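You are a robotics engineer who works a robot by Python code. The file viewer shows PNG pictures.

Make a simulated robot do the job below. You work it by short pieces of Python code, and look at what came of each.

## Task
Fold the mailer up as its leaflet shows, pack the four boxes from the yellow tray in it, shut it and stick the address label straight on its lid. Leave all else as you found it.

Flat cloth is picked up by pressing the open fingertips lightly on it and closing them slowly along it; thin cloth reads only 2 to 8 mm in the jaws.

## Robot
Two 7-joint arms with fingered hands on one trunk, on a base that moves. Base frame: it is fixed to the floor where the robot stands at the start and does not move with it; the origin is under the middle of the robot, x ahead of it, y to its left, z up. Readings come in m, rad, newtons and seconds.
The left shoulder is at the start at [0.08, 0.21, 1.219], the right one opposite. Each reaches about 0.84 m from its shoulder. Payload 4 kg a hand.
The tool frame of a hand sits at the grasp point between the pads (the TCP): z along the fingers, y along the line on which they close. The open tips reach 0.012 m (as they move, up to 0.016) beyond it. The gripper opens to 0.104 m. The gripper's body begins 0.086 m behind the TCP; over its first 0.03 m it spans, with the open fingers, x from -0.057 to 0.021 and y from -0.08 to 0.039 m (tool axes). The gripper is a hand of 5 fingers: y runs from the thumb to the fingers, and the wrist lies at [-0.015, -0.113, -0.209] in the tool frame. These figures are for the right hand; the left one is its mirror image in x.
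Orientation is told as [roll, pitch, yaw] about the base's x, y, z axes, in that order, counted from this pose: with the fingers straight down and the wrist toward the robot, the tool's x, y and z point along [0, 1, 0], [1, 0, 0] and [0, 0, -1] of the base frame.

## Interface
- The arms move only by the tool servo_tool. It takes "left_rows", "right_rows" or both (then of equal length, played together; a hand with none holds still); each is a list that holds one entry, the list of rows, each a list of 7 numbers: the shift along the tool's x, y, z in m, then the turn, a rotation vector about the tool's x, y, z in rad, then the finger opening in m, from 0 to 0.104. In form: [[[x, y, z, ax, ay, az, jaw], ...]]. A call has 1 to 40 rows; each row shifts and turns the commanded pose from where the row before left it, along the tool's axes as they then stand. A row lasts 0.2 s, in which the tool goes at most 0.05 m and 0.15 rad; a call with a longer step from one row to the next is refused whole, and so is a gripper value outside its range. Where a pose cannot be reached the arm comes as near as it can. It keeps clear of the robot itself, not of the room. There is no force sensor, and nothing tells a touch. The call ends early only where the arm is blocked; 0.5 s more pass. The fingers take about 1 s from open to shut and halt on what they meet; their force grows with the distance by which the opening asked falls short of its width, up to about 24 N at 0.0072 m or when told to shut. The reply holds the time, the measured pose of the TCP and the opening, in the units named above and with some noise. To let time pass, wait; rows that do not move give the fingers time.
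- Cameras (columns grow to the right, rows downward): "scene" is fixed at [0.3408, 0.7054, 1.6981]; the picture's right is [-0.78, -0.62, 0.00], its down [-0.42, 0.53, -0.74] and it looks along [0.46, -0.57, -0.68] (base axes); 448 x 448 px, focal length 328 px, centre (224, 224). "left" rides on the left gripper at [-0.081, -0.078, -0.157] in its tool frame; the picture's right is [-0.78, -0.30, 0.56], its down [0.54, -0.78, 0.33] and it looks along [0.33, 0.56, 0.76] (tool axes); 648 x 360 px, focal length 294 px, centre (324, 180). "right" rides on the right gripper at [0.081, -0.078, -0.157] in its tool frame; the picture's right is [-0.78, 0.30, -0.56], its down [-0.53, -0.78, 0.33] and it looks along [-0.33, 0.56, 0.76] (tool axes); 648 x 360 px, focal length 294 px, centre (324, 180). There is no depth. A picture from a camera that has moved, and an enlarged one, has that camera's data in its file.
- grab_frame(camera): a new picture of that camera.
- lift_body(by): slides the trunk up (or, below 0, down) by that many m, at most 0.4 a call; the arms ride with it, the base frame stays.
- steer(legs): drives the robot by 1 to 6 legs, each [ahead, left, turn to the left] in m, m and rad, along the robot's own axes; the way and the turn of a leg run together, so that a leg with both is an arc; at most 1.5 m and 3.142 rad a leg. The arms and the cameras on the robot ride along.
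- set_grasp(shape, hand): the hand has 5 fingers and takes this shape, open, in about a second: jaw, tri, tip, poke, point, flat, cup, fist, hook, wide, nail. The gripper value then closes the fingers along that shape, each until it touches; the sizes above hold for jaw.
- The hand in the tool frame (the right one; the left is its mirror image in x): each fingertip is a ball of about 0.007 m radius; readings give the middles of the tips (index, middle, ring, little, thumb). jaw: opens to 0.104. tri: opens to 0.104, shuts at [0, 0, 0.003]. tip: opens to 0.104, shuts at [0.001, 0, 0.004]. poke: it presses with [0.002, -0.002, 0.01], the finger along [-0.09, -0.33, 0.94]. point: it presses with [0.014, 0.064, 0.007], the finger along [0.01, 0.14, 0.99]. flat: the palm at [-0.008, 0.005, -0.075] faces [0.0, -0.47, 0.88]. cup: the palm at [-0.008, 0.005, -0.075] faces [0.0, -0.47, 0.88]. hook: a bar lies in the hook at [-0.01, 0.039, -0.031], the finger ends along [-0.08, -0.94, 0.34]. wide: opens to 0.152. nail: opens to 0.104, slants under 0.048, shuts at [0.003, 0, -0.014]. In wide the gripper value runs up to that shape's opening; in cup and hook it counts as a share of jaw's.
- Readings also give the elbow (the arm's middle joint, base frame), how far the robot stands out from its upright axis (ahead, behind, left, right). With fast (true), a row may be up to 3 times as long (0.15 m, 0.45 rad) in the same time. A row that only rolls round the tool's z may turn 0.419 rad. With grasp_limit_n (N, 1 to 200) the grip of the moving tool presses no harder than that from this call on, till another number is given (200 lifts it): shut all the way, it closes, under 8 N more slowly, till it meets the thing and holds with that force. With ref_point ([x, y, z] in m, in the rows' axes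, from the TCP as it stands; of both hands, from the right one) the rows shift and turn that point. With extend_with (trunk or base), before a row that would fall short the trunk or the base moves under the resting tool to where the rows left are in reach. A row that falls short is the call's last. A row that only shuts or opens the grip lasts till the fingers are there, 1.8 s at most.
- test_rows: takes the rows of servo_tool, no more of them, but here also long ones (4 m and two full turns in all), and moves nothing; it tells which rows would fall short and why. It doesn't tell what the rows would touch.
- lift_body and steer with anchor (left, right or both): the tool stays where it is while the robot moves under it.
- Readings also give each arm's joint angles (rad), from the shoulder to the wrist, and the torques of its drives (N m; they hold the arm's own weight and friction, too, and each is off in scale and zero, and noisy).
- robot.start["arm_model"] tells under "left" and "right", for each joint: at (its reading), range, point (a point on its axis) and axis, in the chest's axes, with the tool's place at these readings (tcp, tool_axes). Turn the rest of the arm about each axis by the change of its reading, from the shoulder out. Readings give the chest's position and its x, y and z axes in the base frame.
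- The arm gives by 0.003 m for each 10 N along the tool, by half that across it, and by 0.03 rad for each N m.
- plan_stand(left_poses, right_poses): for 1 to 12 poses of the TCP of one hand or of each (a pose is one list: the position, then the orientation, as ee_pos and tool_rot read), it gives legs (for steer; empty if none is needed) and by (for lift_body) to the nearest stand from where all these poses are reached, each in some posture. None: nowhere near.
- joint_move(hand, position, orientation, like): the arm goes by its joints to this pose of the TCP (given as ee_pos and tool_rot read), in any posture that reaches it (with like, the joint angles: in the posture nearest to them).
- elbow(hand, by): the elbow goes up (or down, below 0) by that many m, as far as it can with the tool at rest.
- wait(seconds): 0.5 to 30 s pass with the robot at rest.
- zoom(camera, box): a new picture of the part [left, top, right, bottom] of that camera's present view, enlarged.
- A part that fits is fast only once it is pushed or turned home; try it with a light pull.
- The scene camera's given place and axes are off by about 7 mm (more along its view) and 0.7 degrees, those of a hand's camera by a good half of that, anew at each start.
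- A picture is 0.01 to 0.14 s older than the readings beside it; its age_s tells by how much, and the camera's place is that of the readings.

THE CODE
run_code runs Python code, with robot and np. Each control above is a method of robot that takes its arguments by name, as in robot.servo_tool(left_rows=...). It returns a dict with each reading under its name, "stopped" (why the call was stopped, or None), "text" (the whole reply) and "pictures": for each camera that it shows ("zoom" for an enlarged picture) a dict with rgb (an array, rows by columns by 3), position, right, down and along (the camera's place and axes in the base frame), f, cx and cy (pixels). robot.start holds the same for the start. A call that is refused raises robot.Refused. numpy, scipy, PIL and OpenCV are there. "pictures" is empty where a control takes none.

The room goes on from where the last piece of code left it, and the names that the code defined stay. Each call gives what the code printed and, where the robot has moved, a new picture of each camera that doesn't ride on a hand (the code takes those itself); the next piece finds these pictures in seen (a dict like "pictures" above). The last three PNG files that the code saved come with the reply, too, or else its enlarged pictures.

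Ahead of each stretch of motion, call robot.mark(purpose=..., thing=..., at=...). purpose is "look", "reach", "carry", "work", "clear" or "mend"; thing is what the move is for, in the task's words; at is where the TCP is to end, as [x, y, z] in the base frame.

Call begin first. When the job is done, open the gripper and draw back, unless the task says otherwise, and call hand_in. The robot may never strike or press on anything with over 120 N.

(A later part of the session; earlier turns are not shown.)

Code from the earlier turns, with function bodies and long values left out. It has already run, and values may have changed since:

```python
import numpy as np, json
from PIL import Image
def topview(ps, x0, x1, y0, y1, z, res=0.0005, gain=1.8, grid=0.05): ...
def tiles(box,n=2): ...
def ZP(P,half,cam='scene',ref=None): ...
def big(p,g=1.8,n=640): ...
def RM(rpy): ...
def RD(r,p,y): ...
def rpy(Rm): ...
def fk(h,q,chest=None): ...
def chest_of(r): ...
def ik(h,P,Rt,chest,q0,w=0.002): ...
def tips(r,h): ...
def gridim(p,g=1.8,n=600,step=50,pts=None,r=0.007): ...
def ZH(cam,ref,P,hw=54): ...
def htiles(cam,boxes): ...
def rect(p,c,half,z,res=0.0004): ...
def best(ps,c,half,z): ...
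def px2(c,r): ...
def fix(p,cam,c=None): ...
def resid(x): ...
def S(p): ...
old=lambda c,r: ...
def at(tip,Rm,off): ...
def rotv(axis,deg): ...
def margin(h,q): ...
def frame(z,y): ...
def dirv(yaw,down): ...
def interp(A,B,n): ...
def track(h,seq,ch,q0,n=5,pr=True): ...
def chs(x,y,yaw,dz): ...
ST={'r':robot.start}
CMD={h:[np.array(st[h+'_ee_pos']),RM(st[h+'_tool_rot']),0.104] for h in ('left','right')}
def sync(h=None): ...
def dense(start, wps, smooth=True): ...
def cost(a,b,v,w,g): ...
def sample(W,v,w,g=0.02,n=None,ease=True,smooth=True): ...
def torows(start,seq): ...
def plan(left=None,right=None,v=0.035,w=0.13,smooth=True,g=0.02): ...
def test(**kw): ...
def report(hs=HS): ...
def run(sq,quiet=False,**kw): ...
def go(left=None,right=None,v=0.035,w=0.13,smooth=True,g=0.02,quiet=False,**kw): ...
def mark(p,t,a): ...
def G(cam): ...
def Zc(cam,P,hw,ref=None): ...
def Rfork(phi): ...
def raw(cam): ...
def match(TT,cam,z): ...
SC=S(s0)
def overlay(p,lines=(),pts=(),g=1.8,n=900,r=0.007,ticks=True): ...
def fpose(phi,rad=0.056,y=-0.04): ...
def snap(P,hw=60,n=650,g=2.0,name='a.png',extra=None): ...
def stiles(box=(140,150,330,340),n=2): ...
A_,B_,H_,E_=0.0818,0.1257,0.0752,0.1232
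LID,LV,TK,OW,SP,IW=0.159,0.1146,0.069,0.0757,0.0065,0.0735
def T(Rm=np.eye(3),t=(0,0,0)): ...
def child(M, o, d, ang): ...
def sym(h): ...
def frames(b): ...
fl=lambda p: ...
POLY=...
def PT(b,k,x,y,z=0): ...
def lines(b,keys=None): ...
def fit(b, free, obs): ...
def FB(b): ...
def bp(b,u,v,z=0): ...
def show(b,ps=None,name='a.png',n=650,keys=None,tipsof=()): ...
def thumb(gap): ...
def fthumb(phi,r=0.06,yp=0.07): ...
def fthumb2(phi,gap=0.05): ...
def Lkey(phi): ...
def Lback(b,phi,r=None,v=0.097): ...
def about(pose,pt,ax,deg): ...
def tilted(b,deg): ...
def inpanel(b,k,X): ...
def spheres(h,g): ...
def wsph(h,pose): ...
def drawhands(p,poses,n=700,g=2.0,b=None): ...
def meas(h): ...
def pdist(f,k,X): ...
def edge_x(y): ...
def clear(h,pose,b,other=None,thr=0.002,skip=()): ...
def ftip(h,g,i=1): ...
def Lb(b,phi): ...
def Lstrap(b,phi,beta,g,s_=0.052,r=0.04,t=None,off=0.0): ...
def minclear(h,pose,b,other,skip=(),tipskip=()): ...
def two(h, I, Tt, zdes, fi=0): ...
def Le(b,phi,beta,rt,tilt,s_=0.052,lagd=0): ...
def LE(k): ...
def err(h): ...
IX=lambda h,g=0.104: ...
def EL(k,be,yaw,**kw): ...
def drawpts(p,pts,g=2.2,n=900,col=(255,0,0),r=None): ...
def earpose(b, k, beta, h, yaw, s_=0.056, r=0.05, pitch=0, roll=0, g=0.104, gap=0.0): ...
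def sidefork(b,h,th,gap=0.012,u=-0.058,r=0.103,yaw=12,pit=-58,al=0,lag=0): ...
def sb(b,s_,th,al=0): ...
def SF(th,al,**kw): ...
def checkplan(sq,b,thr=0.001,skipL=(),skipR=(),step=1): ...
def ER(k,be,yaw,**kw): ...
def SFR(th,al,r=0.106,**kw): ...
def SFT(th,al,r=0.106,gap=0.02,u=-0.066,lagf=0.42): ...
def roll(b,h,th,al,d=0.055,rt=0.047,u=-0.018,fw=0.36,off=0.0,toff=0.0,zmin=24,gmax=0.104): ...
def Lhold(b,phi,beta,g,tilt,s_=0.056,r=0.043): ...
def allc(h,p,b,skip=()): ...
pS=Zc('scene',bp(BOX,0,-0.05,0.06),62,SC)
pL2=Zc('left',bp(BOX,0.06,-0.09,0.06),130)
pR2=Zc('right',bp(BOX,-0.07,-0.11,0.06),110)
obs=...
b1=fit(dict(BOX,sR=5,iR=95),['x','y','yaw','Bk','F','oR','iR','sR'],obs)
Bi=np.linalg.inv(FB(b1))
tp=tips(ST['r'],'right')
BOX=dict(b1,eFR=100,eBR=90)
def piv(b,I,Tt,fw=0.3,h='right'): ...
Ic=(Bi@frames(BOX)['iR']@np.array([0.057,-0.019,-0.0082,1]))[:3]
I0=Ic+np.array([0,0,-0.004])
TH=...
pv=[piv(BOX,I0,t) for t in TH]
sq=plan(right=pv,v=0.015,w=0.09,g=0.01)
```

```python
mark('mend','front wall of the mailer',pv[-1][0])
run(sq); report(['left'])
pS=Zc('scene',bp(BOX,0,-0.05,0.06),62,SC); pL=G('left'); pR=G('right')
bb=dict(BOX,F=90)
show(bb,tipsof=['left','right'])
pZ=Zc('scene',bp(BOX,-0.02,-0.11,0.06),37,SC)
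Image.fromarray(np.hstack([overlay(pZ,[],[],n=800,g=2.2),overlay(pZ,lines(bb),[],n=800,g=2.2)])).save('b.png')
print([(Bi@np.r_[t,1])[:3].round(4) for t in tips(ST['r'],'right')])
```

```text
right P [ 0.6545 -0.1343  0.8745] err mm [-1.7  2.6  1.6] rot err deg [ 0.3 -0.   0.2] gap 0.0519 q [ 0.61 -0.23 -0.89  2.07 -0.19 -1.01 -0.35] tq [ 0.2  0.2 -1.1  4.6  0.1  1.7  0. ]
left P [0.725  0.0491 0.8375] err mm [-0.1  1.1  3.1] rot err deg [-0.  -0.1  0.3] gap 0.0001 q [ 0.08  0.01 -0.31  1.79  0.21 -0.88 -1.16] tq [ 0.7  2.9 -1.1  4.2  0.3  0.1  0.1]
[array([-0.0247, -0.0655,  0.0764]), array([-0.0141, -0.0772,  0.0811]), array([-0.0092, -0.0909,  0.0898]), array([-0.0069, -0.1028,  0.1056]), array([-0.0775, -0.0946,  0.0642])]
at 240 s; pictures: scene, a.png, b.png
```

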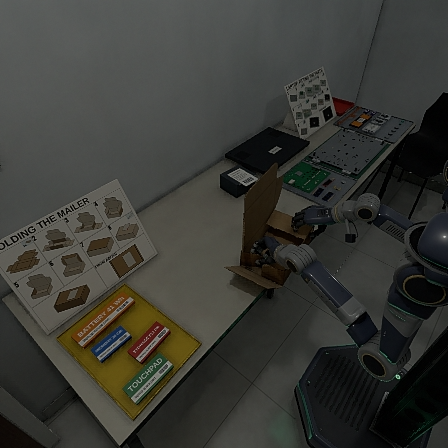

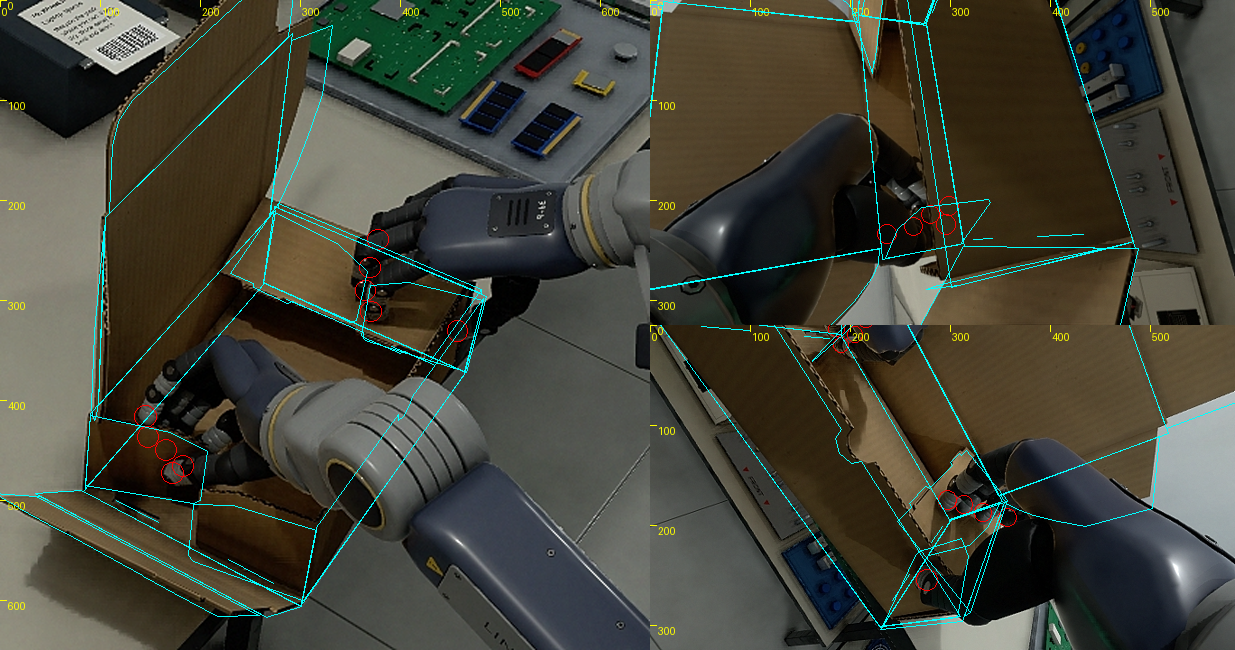

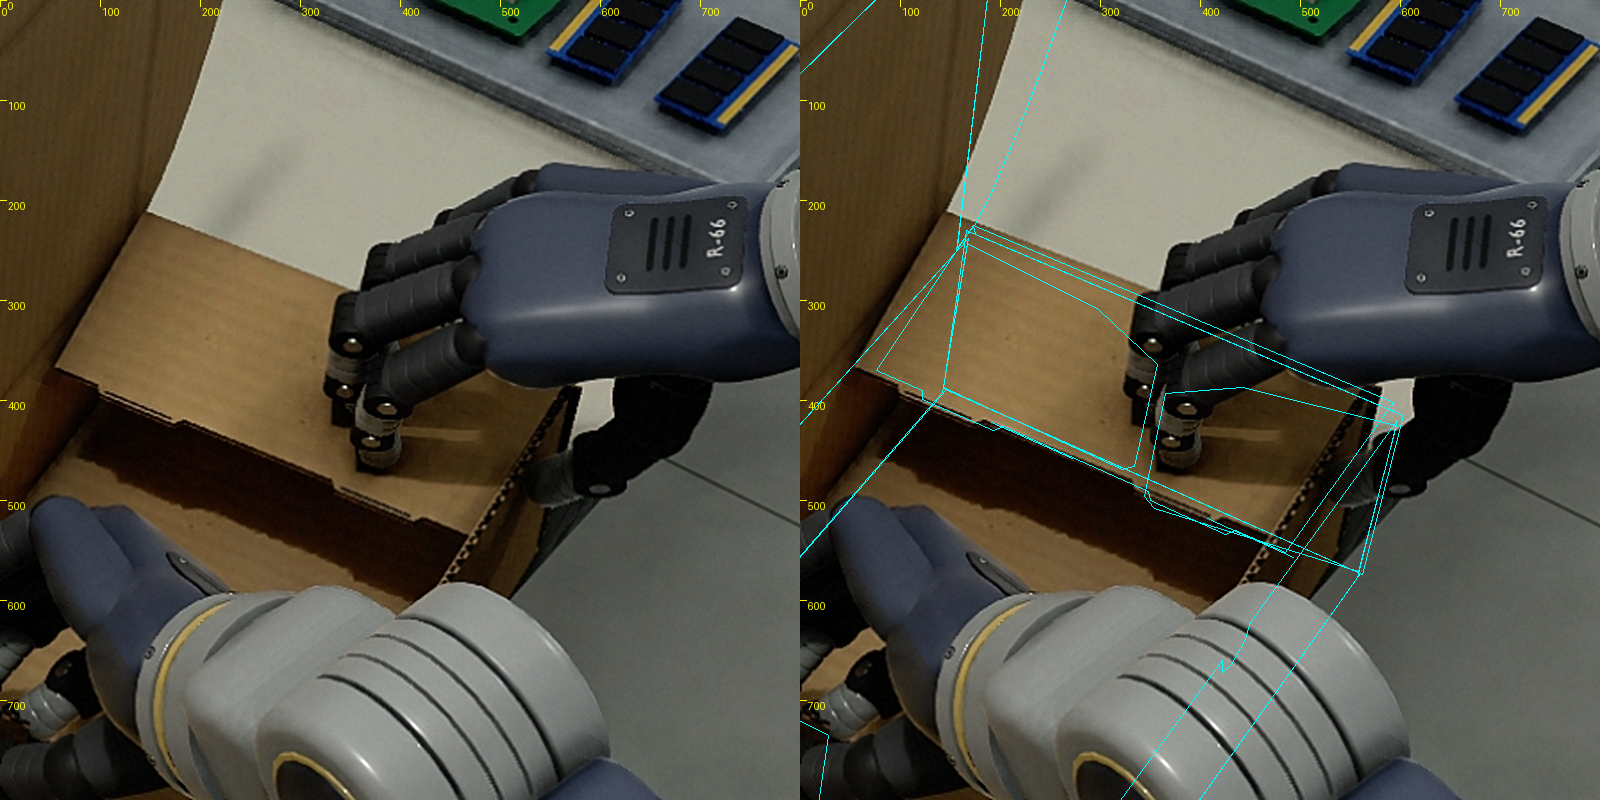

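```python
Image.fromarray(overlay(pS,[],[],n=1000,g=2.4)).save('a.png')
pL2=Zc('left',bp(BOX,0.0,-0.11,0.04),160)
pR2=Zc('right',bp(BOX,-0.07,-0.11,0.06),130)
Image.fromarray(np.vstack([overlay(pL2,[],[],n=1000,g=2.6),overlay(pR2,[],[],n=1000,g=2.0)])).save('b.png')
m=meas('right'); print([(m[1].T@(t-m[0])).round(4) for t in tips(ST['r'],'right')]); print(ST['r']['text'][:1500])
```

```text
[array([0.0055, 0.0339, 0.0034]), array([-0.0099,  0.0397,  0.0042]), array([-0.0263,  0.0405, -0.0002]), array([-0.042 ,  0.0413, -0.0124]), array([ 0.0004, -0.0274,  0.0033])]
clock: 239.6
left_ee_pos: [0.725, 0.0491, 0.8375]
left_tool_rot: [0.693, -0.038, -1.116]
left_finger_gap: 0.0001
left_shape: jaw
left_fingertips: [[-0.0059, 0.003, 0.0035], [0.0107, 0.0046, 0.003], [0.0279, 0.0028, 0.0011], [0.043, 0.0025, -0.0126], [0.0015, -0.0084, 0.0033]]
left_joint angles: [0.077, 0.009, -0.312, 1.789, 0.206, -0.876, -1.159]
left_joint torques: [0.73, 2.86, -1.07, 4.24, 0.3, 0.07, 0.06]
left_elbow: [0.2828, 0.1692, 0.9179]
right_ee_pos: [0.6545, -0.1343, 0.8745]
right_tool_rot: [-0.277, -0.226, 0.485]
right_finger_gap: 0.0519
right_shape: jaw
right_fingertips: [[0.0055, 0.0339, 0.0034], [-0.0099, 0.0397, 0.0042], [-0.0263, 0.0405, -0.0002], [-0.042, 0.0413, -0.0124], [0.0004, -0.0274, 0.0033]]
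right_joint angles: [0.613, -0.229, -0.894, 2.072, -0.188, -1.011, -0.347]
right_joint torques: [0.25, 0.23, -1.11, 4.59, 0.11, 1.7, 0.02]
right_elbow: [0.2234, -0.22, 0.9278]
right joints allow a turn about the tool's z of: [0.524, -4.363]
trunk travel left (down, up): [-0.593, 0.247]
robot x, y, heading: [0.2195, -0.0476, 0.002]
stands out: [0.539, 0.27, 0.279, 0.3]
chest position: [0.2189, -0.0447, 1.2168]
chest axes: [[1.0, -0.0018, -0.0005], [0.0018, 1.0, -0.0001], [0.0005, 0.0001, 1.0]]
at 240 s; pictures: a.png, b.png
```

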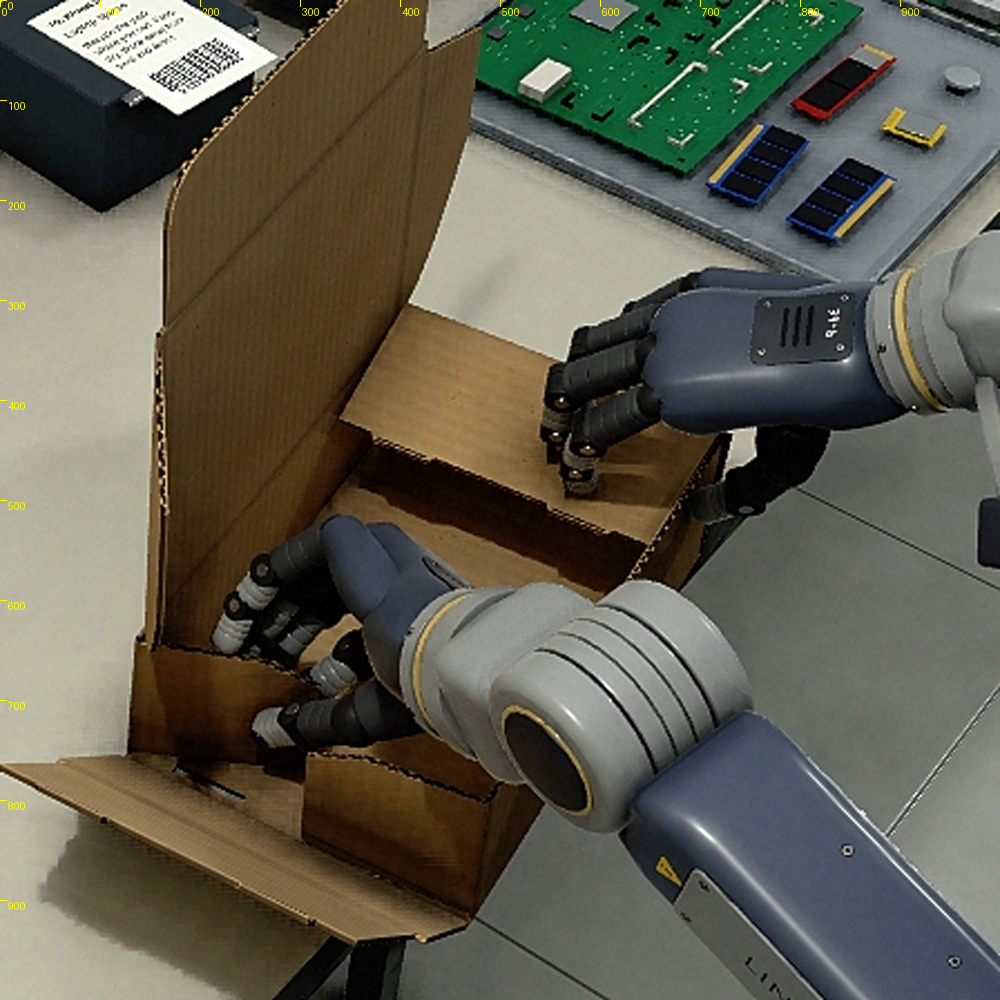

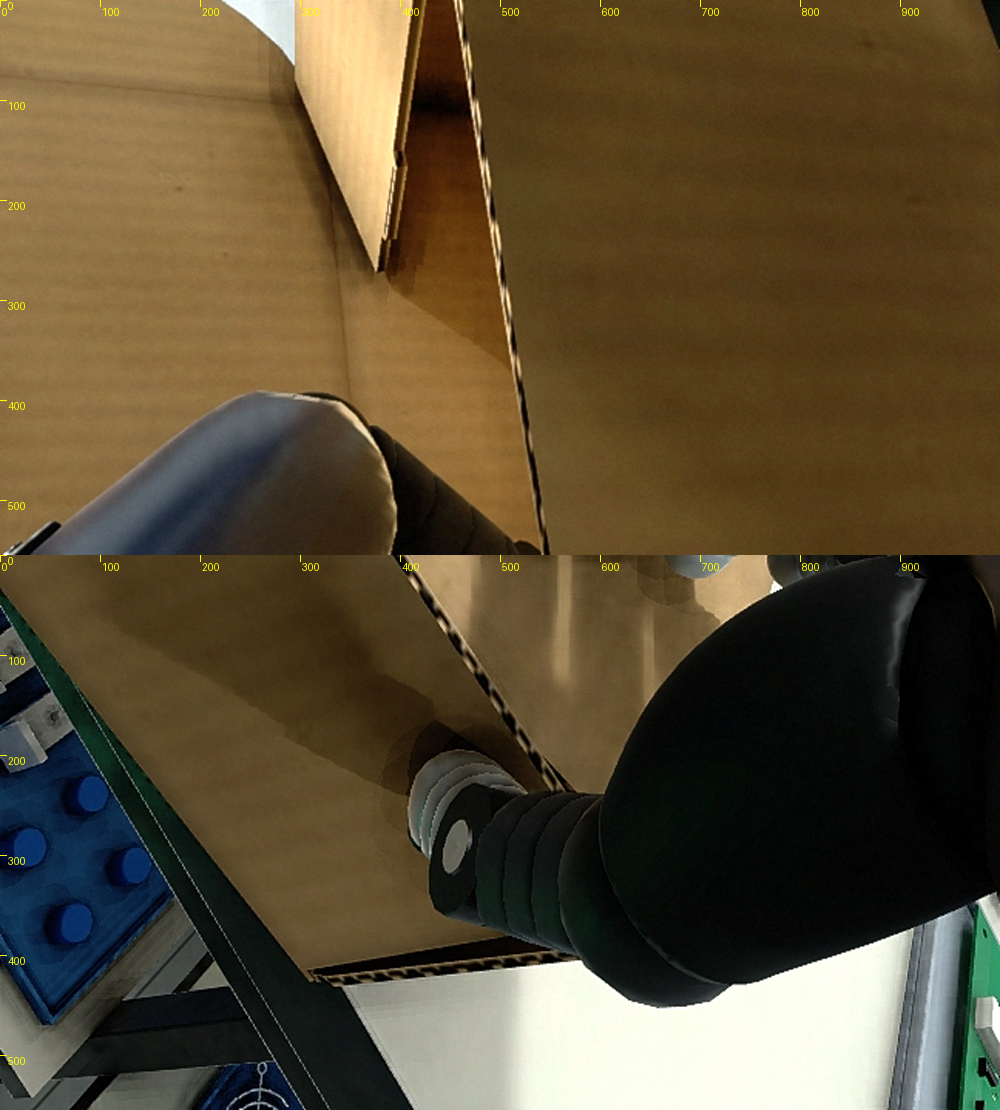

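```python
obs=[(pS,1000,341,417,'iR',IW,0.0758),(pS,1000,726,437,'F',H_,E_),(pS,1000,160,332,'lid',LID,LV),(pS,1000,478,27,'dR',0.066,0.129),(pS,1000,175,766,'base',0.0595,0.1195),(pS,1000,245,798,'base',0.0265,0.1195),(pS,1000,470,918,'base',-A_,B_),(pS,1000,137,636,'Bk',H_,E_),(pL2,1000,381,271,'iR',IW,0.0758),(pS,1000,410,305,'iR',0,0.079),(pS,1000,358,945,'iL',IW,0.0758),(pS,1000,497,795,'F',H_,-E_),(pR2,1000,310,975-555,'base',-A_,-B_)]
b1=fit(dict(BOX,F=92),['x','y','yaw','Bk','F','oR','iR','sR','oL'],obs)
show(b1,tipsof=['left','right'])
Bi=np.linalg.inv(FB(b1)); tp=tips(ST['r'],'right')
print([(Bi@np.r_[t,1])[:3].round(4) for t in tp])
print([ (np.linalg.inv(frames(b1)[k])@np.r_[t,1]).round(4) for k,t in zip(['iR']*4+['F'],tp)])
```

```text
{'x': 0.7103, 'y': -0.0507, 'yaw': 6.306, 'Bk': 91.0374, 'F': 89.674, 'oR': 86.5953, 'iR': 53.3552, 'sR': 51.175, 'oL': 41.8834} res mm [1.  0.9 1.1 0.7 1.5 0.6 0.7 0.4 1.3 2.2 0.9 1.7 3.8]
[array([-0.0345, -0.0604,  0.0764]), array([-0.0244, -0.0726,  0.0811]), array([-0.0202, -0.0866,  0.0898]), array([-0.0185, -0.0986,  0.1056]), array([-0.0886, -0.0869,  0.0642])]
[array([ 0.0644, -0.0345, -0.0091,  1.    ]), array([ 0.0516, -0.0244, -0.0113,  1.    ]), array([ 0.0362, -0.0202, -0.0171,  1.    ]), array([ 0.0214, -0.0185, -0.0303,  1.    ]), array([ 0.0642,  0.0869, -0.0064,  1.    ])]
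at 240 s; pictures: a.png
```

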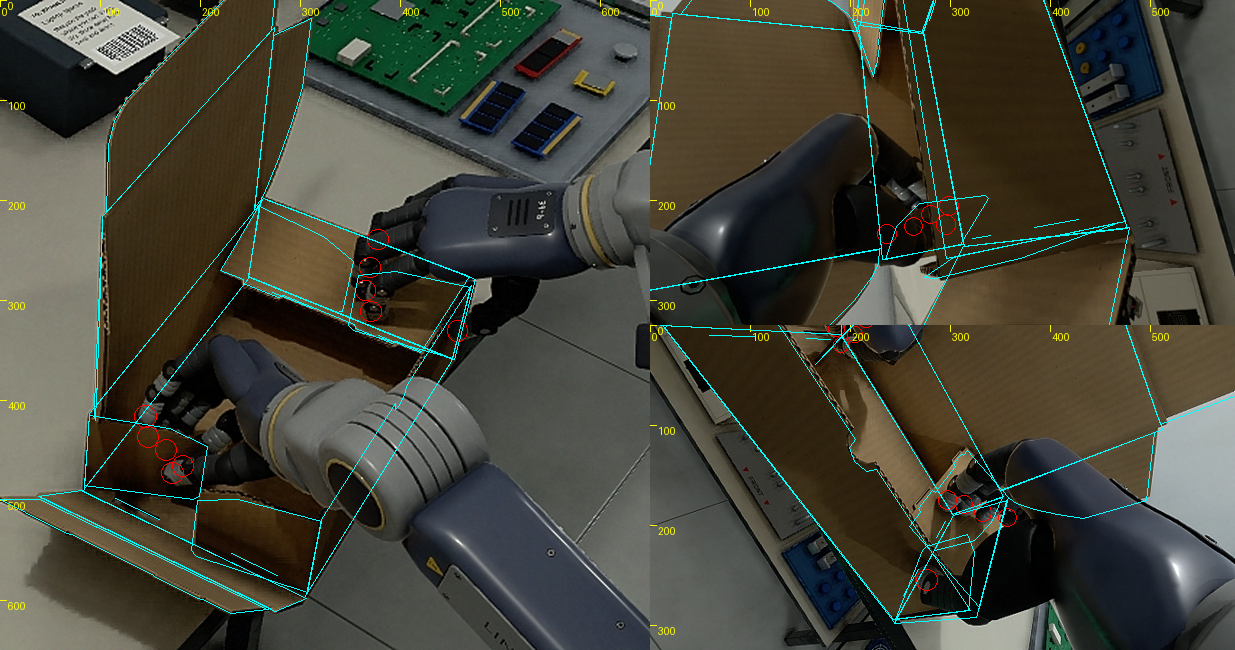

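```python
BOX=dict(b1,eFR=90,eBR=90); BU=dict(BOX)
I0=(Bi@np.r_[CMD['right'][0]+CMD['right'][1]@ftip('right',CMD['right'][2],0),1])[:3]; print(I0)
I1=I0+np.array([0,0,-0.001])
TH=[(-0.110,-0.094,0.063),(-0.117,-0.110,0.069),(-0.098,-0.143,0.071),(-0.062,-0.153,0.064),(-0.030,-0.142,0.058)]
pv=[piv(BOX,I1,t) for t in TH]
nx=[roll(BU,'right',th=90,al=112,d=0.060,rt=0.05,u=-0.028,fw=0.3),roll(BU,'right',th=90,al=126,d=0.057,rt=0.046,u=-0.028,fw=0.3)]
for p in pv+nx: print(p[0].round(3),np.degrees(rpy(p[1])).round(0),round(p[2],3),clear('right',p,dict(BOX,F=83),meas('left'),thr=0.004))
sq=plan(right=pv+nx,v=0.015,w=0.1,g=0.01); bad=checkplan(sq,dict(BOX,F=85),thr=0.0,skipR=('iR','oR','sR'))
mark('work','right inner wall of the mailer',nx[-1][0])
run(sq); report(['left'])
pS=Zc('scene',bp(BOX,0,-0.05,0.06),62,SC); pL=G('left'); pR=G('right')
bb=sb(dict(BOX,F=84),'R',90,126)
show(bb,tipsof=['left','right'])
pZ=Zc('scene',bp(BOX,-0.02,-0.11,0.06),37,SC)
Image.fromarray(np.hstack([overlay(pZ,[],[],n=800,g=2.2),overlay(pZ,lines(bb),[],n=800,g=2.2)])).save('b.png')
print([(Bi@np.r_[t,1])[:3].round(4) for t in tips(ST['r'],'right')])
```

```text
[-0.0288 -0.0611  0.0755]
[ 0.651 -0.137  0.874] [-16.  -9.  25.] 0.072 iR:itip -1
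[ 0.649 -0.145  0.877] [-17.  -4.  32.] 0.085 iR:itip -1
[ 0.661 -0.16   0.878] [-17.  -3.  53.] 0.091 iR:itip -1
[ 0.679 -0.162  0.874] [-16.  -7.  73.] 0.082 iR:itip -1
[ 0.694 -0.155  0.871] [-16. -13.  91.] 0.066 oR:ttip 4, iR:itip -1
[ 0.695 -0.151  0.862] [-16. -13.  92.] 0.059 eFR:ttip 3, oR:ttip -3, sR:tip_ 1, iR:mtip -7
[ 0.696 -0.155  0.854] [-16.  -7.  91.] 0.05 eFR:ttip 3, oR:ttip -2, sR:tip_ 2, iR:idip -8
17 rows 
right P [ 0.6939 -0.1561  0.8609] err mm [-1.7 -1.6  6.8] rot err deg [ 0.2 -0.6  0.3] gap 0.0492 q [ 0.73  0.44 -0.83  1.58  1.06 -1.48 -1.45] tq [-1.9  4.1 -0.8  1.8  0.2  0.1  0.1]
left P [0.7264 0.0489 0.8381] err mm [1.3 0.9 3.7] rot err deg [-0.1 -0.1  0.5] gap 0.0001 q [ 0.08  0.01 -0.31  1.78  0.21 -0.87 -1.16] tq [-0.4  2.8 -2.2  4.2  0.6 -0.2  0.1]
[array([-0.0288, -0.0655,  0.0587]), array([-0.0135, -0.0696,  0.0652]), array([ 0.0002, -0.072 ,  0.0719]), array([ 0.0107, -0.075 ,  0.0877]), array([-0.0282, -0.1274,  0.0551])]
at 244 s; pictures: scene, a.png, b.png
```

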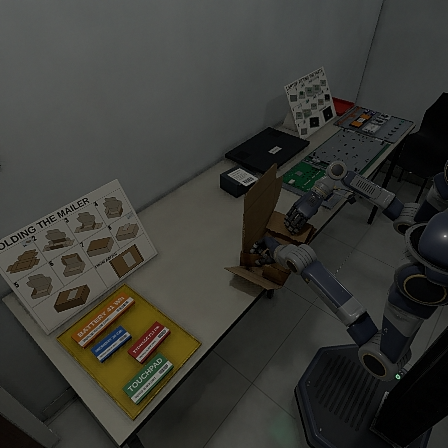

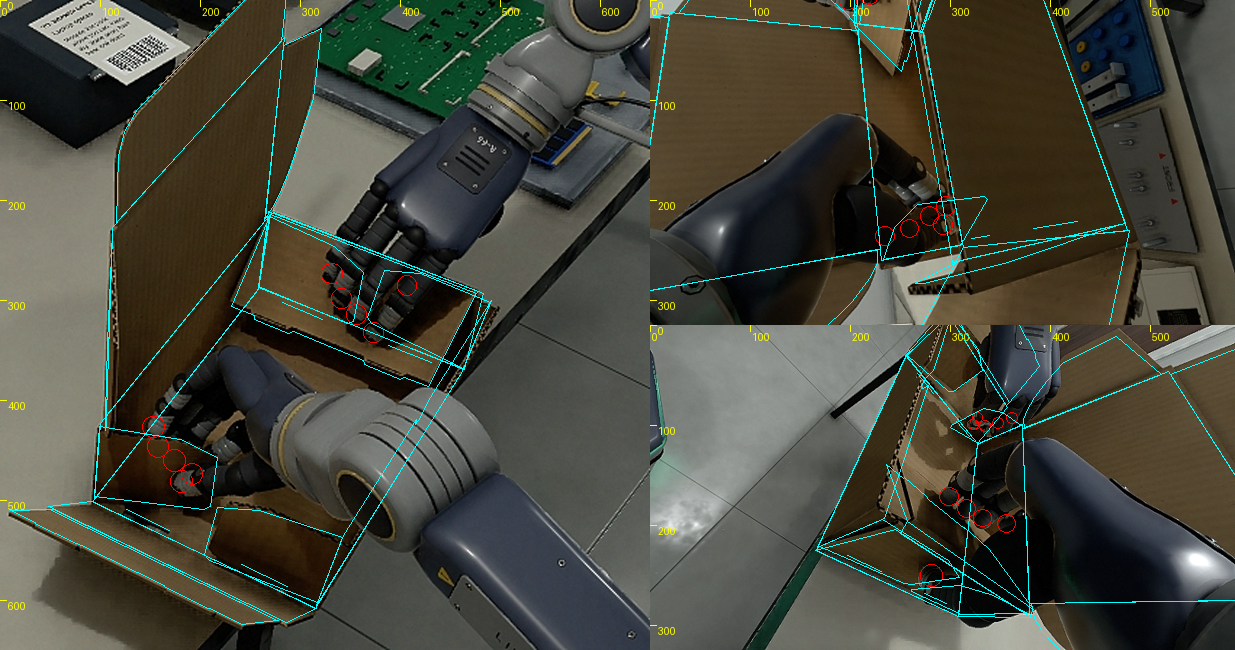

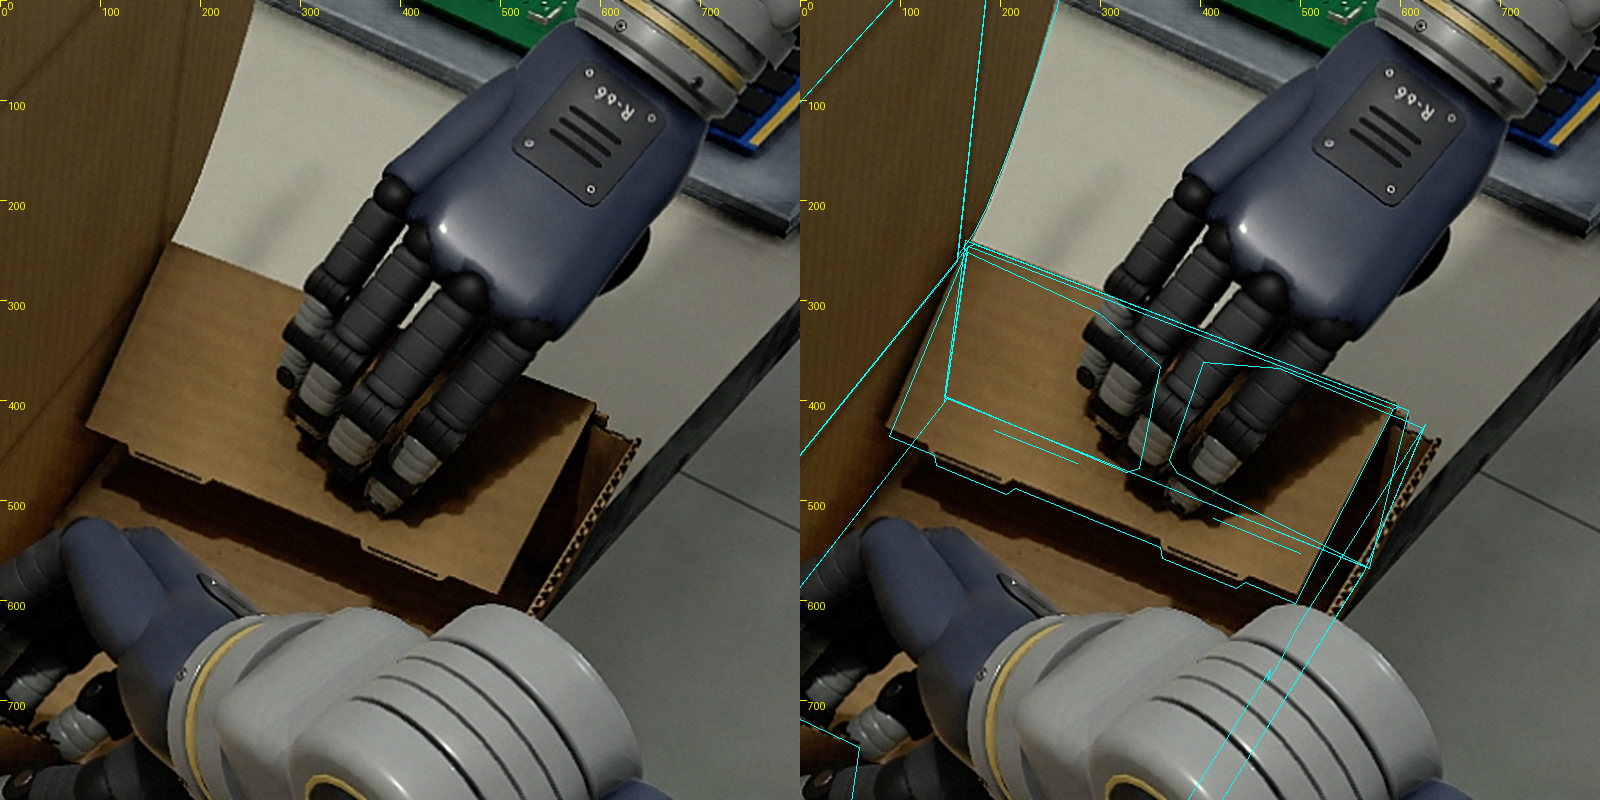

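```python
Image.fromarray(overlay(pS,[],[],n=1000,g=2.4)).save('a.png')
pL2=Zc('left',bp(BOX,0.06,-0.09,0.05),130)
pR2=Zc('right',bp(BOX,-0.08,-0.115,0.06),70)
Image.fromarray(np.vstack([overlay(pL2,[],[],n=1000,g=2.6),overlay(pR2,[],[],n=1000,g=2.4)])).save('b.png')
print(ST['r']['right_fingertips'])
```

```text
[[0.0054, 0.0368, 0.0045], [-0.0114, 0.0348, 0.0025], [-0.0266, 0.0343, 0.0], [-0.0415, 0.0342, -0.0122], [-0.001, -0.0248, 0.0021]]
at 244 s; pictures: a.png, b.png
```

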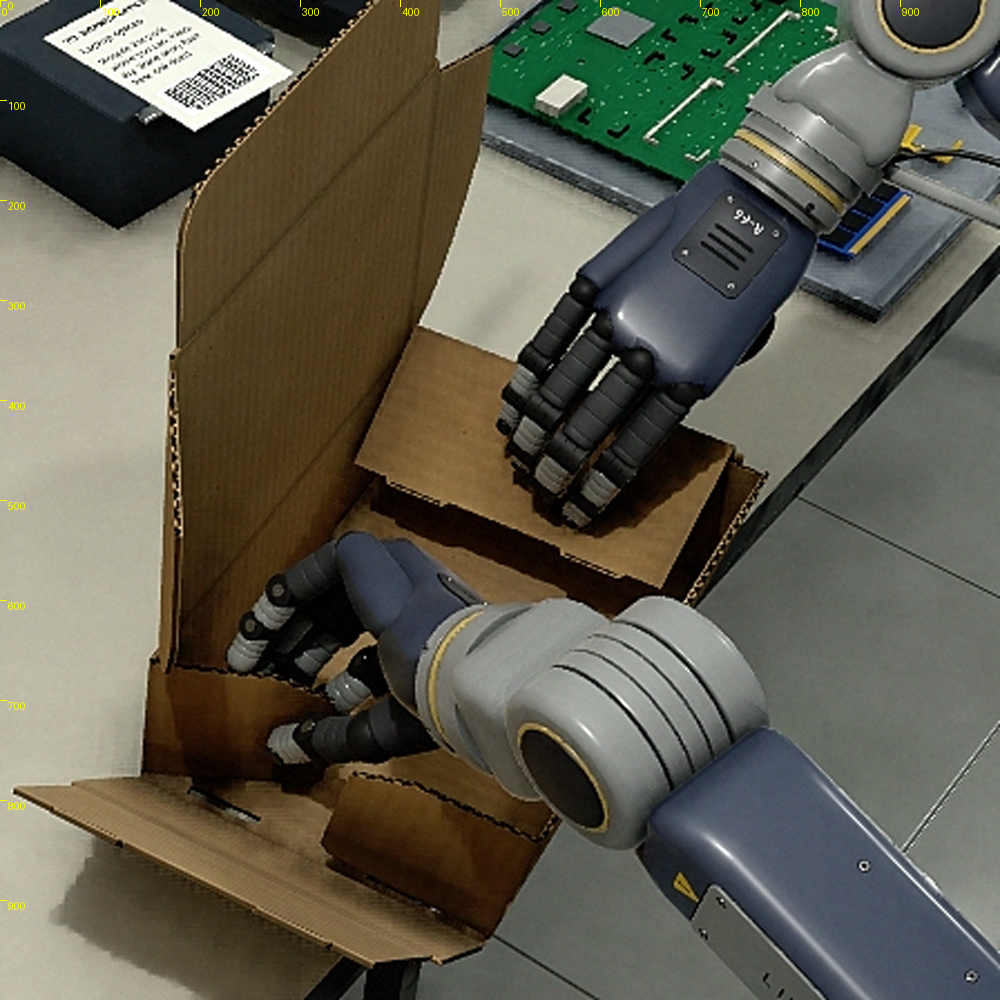

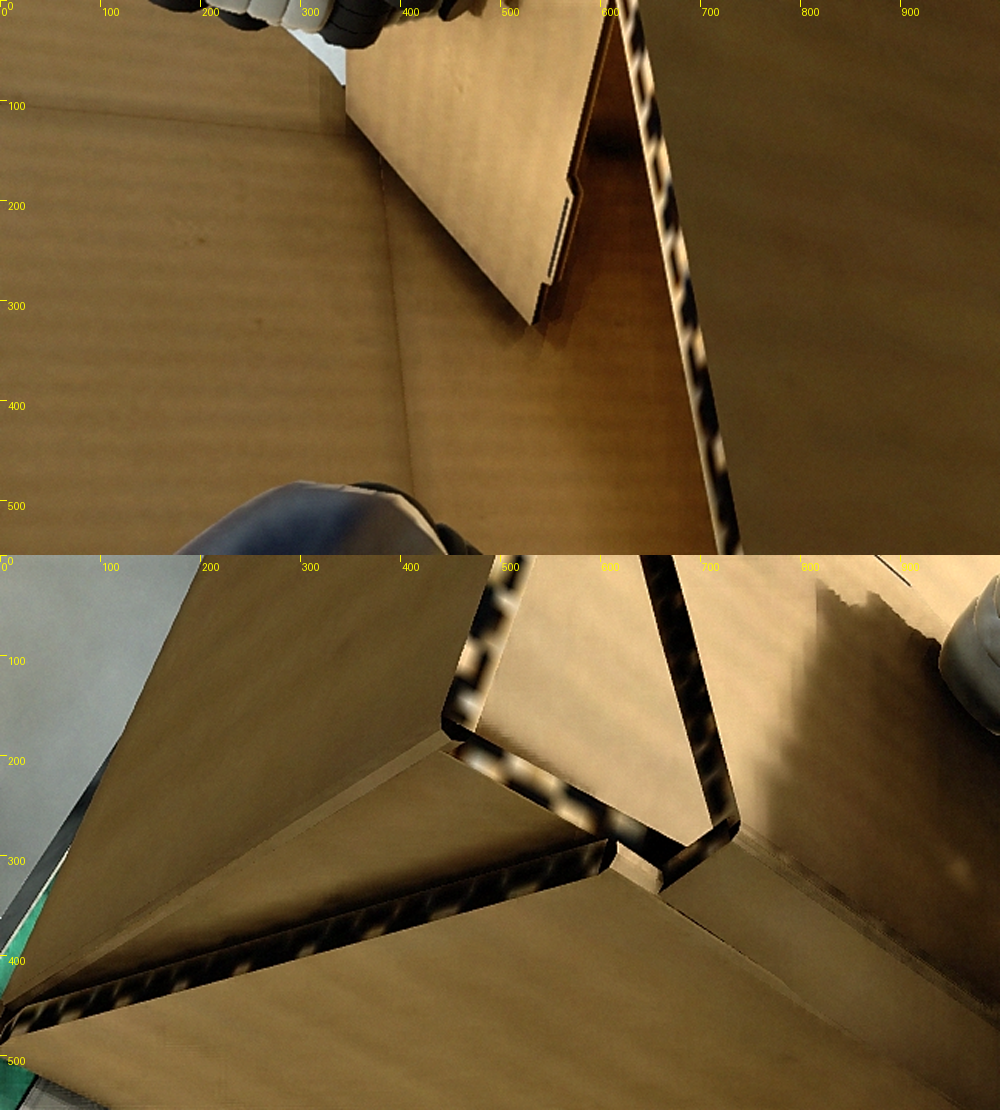

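```python
print(POLY['oR'],POLY['sR'])
obs=[(pS,1000,356,462,'iR',IW,0.0758),(pS,1000,661,588,'iR',IW,-0.0758),(pS,1000,767,474,'F',H_,E_),(pS,1000,175,352,'lid',LID,LV),(pS,1000,492,46,'dR',0.066,0.129),(pS,1000,190,790,'base',0.0595,0.1195),(pS,1000,260,819,'base',0.0265,0.1195),(pS,1000,483,941,'base',-A_,B_),(pS,1000,153,659,'Bk',H_,E_),(pL2,1000,534,324,'iR',IW,0.0758),(pS,1000,418,325,'iR',0,0.079),(pS,1000,372,964,'iL',IW,0.0758),(pS,1000,732,448,'iR',0,-0.079),(pS,1000,14,789,'iL',IW,-0.0758)]
b1=fit(dict(BOX,F=82,sR=40,iR=80,oR=90),['x','y','yaw','Bk','F','oR','iR','sR','oL'],obs)
Image.fromarray(np.vstack([overlay(pL2,lines(b1),[],n=1000,g=2.6),overlay(pR2,lines(b1),[],n=1000,g=2.4)])).save('b.png')
o2=[(pR2,1000,455,165,'F',H_,E_),(pR2,1000,612,295,'oR',OW,-0.0818),(pR2,1000,662,327,'sR',0,-0.079),(pR2,1000,728,272,'iR',0,-0.079),(pR2,1000,2,470,'base',-A_,-B_)]
b2=fit(b1,['x','y','z','F','oR','sR'],o2)
Image.fromarray(overlay(pR2,lines(dict(b2,iR=b1['iR']+b1['sR']-b2['sR'])),[],n=1000,g=2.4)).save('a.png')
```

```text
[(0, 0.0827), (0.0757, 0.0827), (0.0757, -0.0827), (0, -0.0827)] [(0, 0.079), (0.0065, 0.079), (0.0065, -0.079), (0, -0.079)]
{'x': 0.7095, 'y': -0.0479, 'yaw': 6.434, 'Bk': 91.1761, 'F': 79.0325, 'oR': 89.602, 'iR': 84.9471, 'sR': 35.1568, 'oL': 42.2421} res mm [0.9 0.6 1.1 1.5 1.  1.  0.9 0.3 0.8 0.9 1.  0.1 1.1 0.1]
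{'x': 0.7104, 'y': -0.0449, 'z': 0.8001, 'F': 79.3408, 'oR': 89.9295, 'sR': 20.9222} res mm [0.1 0.8 0.7 0.  0.1]
at 244 s; pictures: b.png, a.png
```

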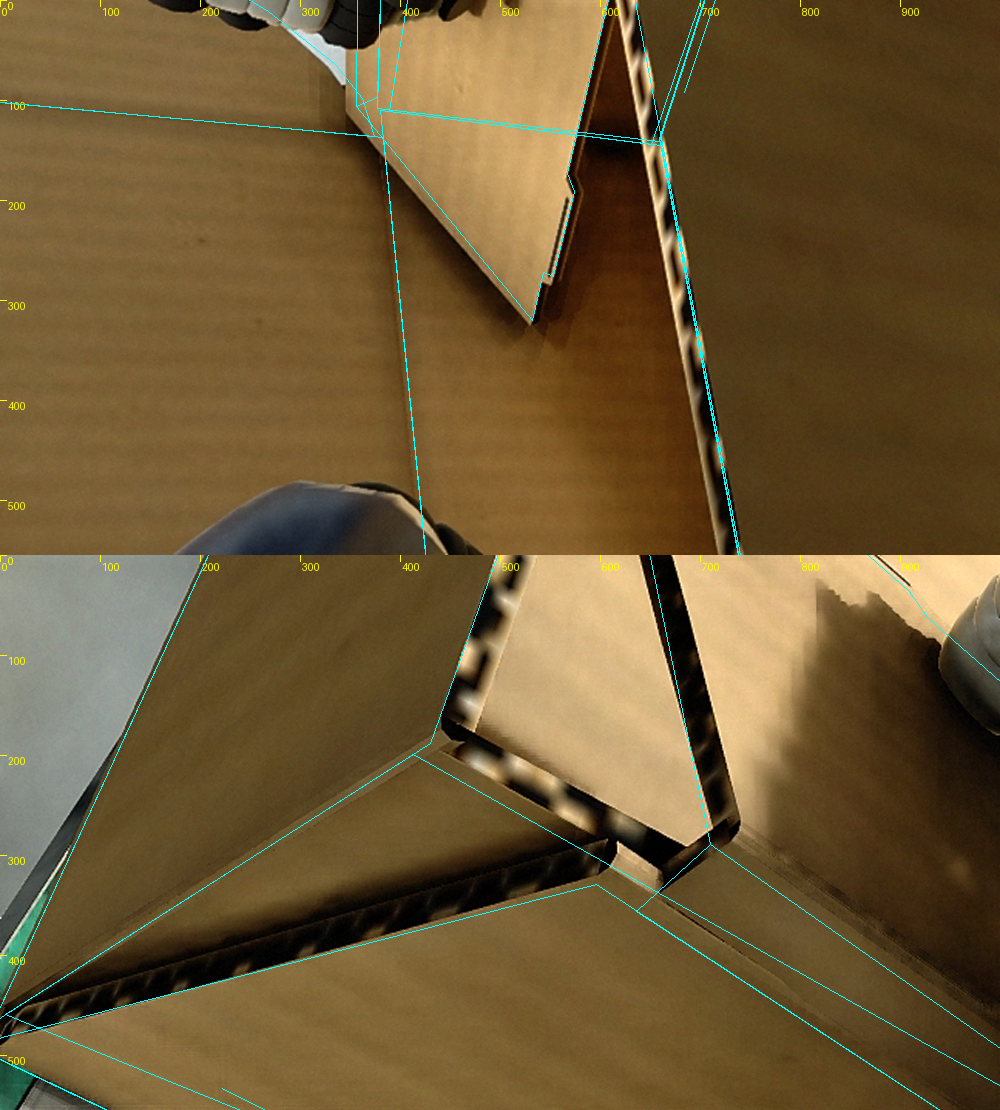

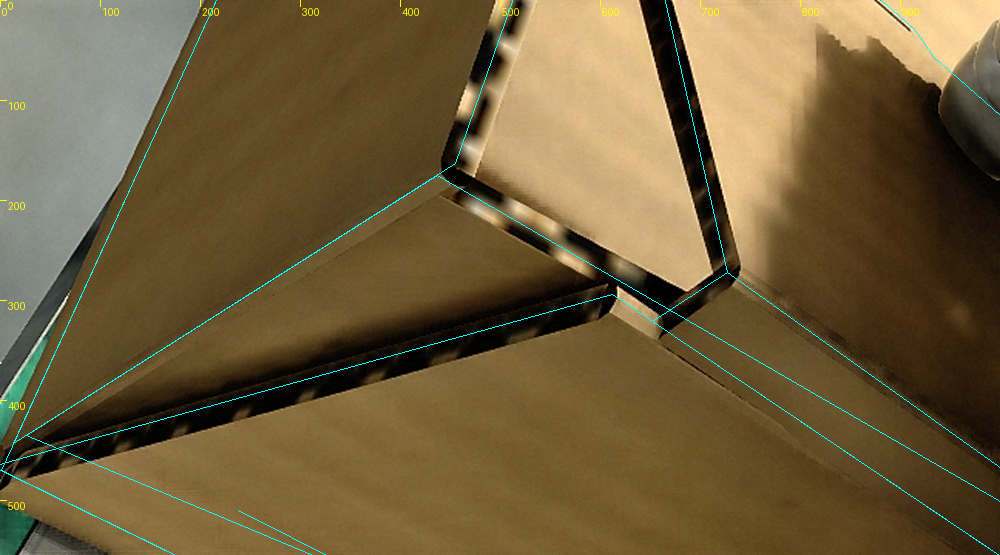

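```python
BOX=dict(b1,y=-0.047,sR=24,iR=96,eFR=94,eBR=90,eFL=80); Bi=np.linalg.inv(FB(BOX)); B3=FB(BOX)[:3,:3]
P,Rl,_=CMD['left']; up=np.array([0,0,1.])
L1=(P+0.006*up,Rl,0.0); L2=(P+0.016*up+0.010*Rl[:,1]+0.006*B3[:,0],Rl,0.034); L3=(L2[0]+0.055*up,Rl,0.04)
R4=RD(0,0,BOX['yaw']+11); L4=(bp(BOX,-0.032,0.100,0.128),R4,0.10)
b79=dict(BOX,Bk=79,eBL=100)
sq=plan(left=[L1,L2,L3,L4],v=0.03,w=0.14,g=0.02); checkplan(sq,b79,thr=0.002,skipL=('eBL',))
test(left=[L1,L2,L3,L4])
track('left',[(str(i),p[0],p[1]) for i,p in enumerate([L2,L3,L4,(bp(BOX,-0.03,0.1,0.07),R4)])],chest_of(ST['r']),ST['r']['left_joint angles'])
print(np.degrees(rpy(Rl)))
```

```text
17 rows 
18 rows; every row is in reach
left fingertips at the last pose, as now bent (base frame): [[0.671, 0.044, 0.925], [0.667, 0.06, 0.925], [0.66, 0.076, 0.929], [0.655, 0.09, 0.941], [0.658, 0.047, 0.926]]
0 0.000 m0.78(j4) [ 0.062   0.0696 -0.3244  1.7726  0.1932 -0.9177 -1.1156] [0.3003 0.1706 0.918  0.5737 0.0946 1.0172]
1 0.000 m0.68(j4) [ 0.0511  0.1572 -0.3266  1.8872  0.1808 -1.1087 -1.0496] [0.3266 0.1719 0.9194 0.5737 0.0946 1.0722]
2 0.000 m0.21(j6) [-0.2633  0.3252 -0.2571  1.9634 -0.39   -1.8012  0.6485] [0.3748 0.1487 0.9283 0.5537 0.0291 1.1382]
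3 0.000 m0.25(j6) [-0.2493  0.1915 -0.2596  1.8781 -0.4069 -1.5944  0.7132] [0.3369 0.1596 0.9204 0.5557 0.0293 1.0802]
[ 39.6108  -2.1238 -64.2316]
at 244 s; pictures: scene
```

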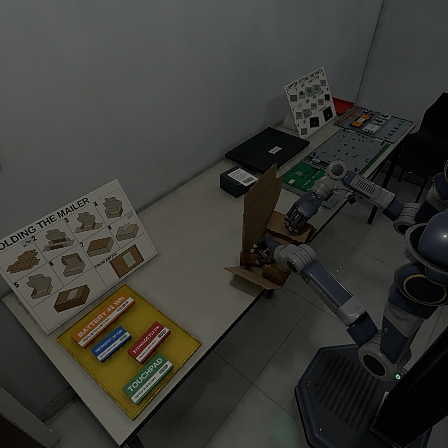

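```python
mark('reach','front wall and back-left ear of the mailer',L4[0])
run(sq)
r=robot.set_grasp(shape='wide',hand='left'); ST['r']=r; CMD['left'][2]=r['left_finger_gap']; print(r['left_finger_gap'],r['left_fingertips']); report()
pS=Zc('scene',bp(BOX,0,-0.02,0.06),62,SC); pL=G('left'); pR=G('right')
show(b79,tipsof=['left','right'])
Image.fromarray(overlay(pS,[],[],n=1000,g=2.4)).save('b.png')
```

```text
left P [0.6671 0.0486 0.9285] err mm [ 0.6 -0.2 -0.5] rot err deg [ 0.3 -0.3 -0.1] gap 0.0963 q [-0.29  0.32 -0.24  1.97 -0.4  -1.8   0.64] tq [ 1.2  7.2 -0.5  4.7 -0.7  0.6 -0.1]
0.1513 [[-0.0058, 0.0824, -0.0135], [0.0106, 0.0816, -0.0111], [0.0278, 0.0824, -0.0149], [0.045, 0.0748, -0.0337], [-0.0032, -0.0841, -0.0146]]
left P [0.6672 0.0487 0.9284] err mm [ 0.7 -0.1 -0.6] rot err deg [ 0.3 -0.2 -0.2] gap 0.1513 q [-0.29  0.32 -0.24  1.97 -0.4  -1.8   0.64] tq [ 1.2  7.2 -0.4  5.  -0.7  0.7 -0. ]
right P [ 0.6945 -0.1536  0.8566] err mm [-1.1  0.9  2.5] rot err deg [ 0.2 -0.3  0.3] gap 0.0524 q [ 0.73  0.44 -0.83  1.58  1.06 -1.48 -1.45] tq [-0.1  6.2  0.2  3.   0.3  0.1  0. ]
at 248 s; pictures: scene, a.png, b.png
```

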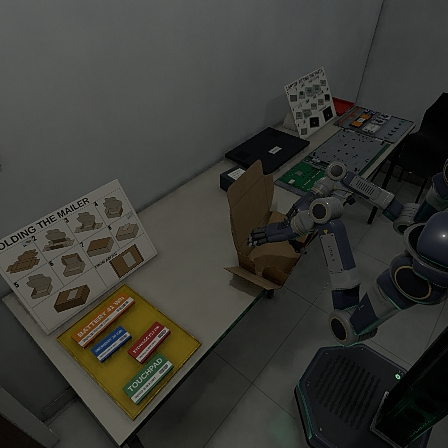

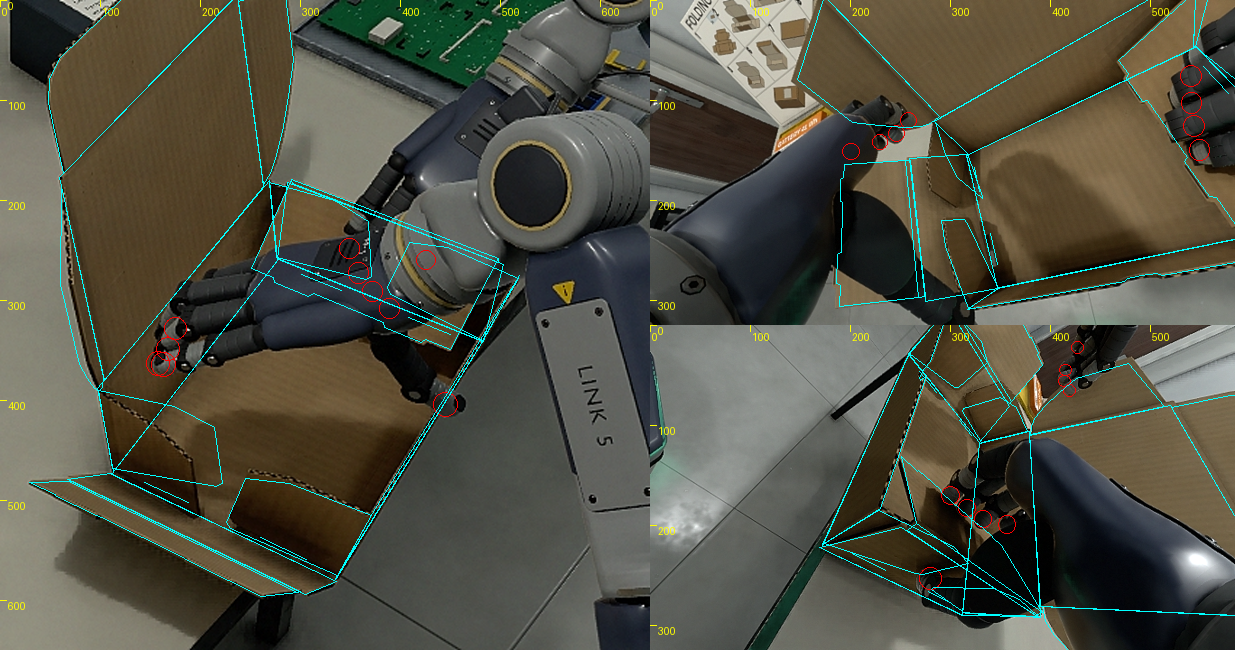

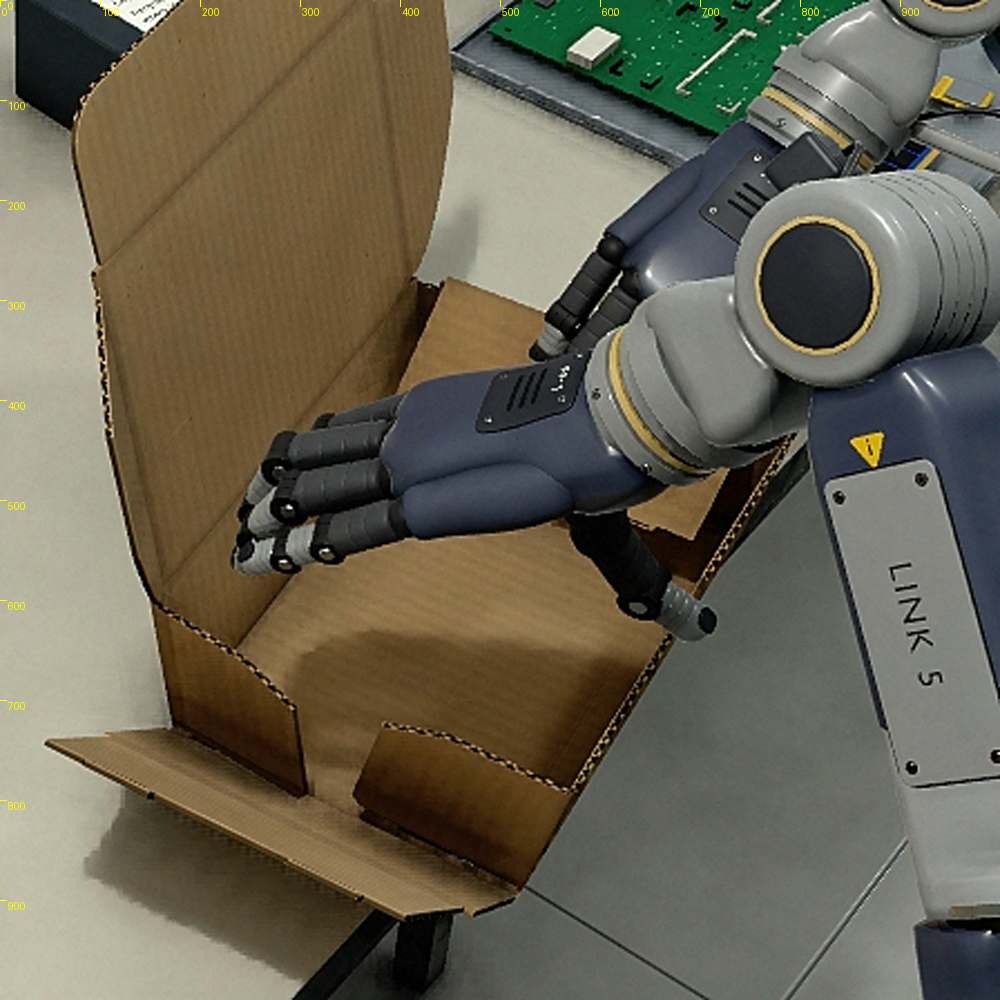

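```python
obs=[(pS,1000,156,604,'Bk',H_,E_),(pS,1000,238,650,'eBL',0.052,-0.0695),(pS,1000,295,706,'eBL',0.0772,-0.057),(pS,1000,307,792,'eBL',0.0772,-0.007),(pS,1000,45,742,'iL',IW,-0.0758),(pS,1000,406,920,'iL',IW,0.0758),(pS,1000,520,890,'base',-A_,B_),(pS,1000,573,792,'F',H_,-E_),(pS,1000,384,725,'eFL',0.0772,0.057),(pS,1000,95,271,'lid',LID,LV),(pS,1000,447,278,'iR',0,0.079),(pS,1000,413,279,'Bk',H_,-E_),(pS,1000,693,539,'iR',IW,-0.0758)]
b1=fit(dict(b79,eBL=75),['x','y','yaw','Bk','F','iR','oL','eBL','eFL','lid'],obs)
pL2=Zc('left',bp(b1,0.0,0.12,0.05),120)
pR2=Zc('right',bp(BOX,-0.08,-0.115,0.06),70)
Image.fromarray(np.vstack([overlay(pL2,lines(b1),[],n=1000,g=1.8),overlay(pR2,lines(b1),[],n=1000,g=2.4)])).save('b.png')
Image.fromarray(overlay(pS,lines(b1),[],n=1000,g=2.4)).save('a.png')
```

```text
{'x': 0.7092, 'y': -0.0473, 'yaw': 6.6042, 'Bk': 78.6212, 'F': 79.4842, 'iR': 98.2948, 'oL': 42.1026, 'eBL': 76.9852, 'eFL': 84.7253, 'lid': -1.2791} res mm [3.4 3.6 1.  0.3 1.1 0.5 2.  1.1 0.1 1.5 1.1 1.  0.2]
at 248 s; pictures: b.png, a.png
```

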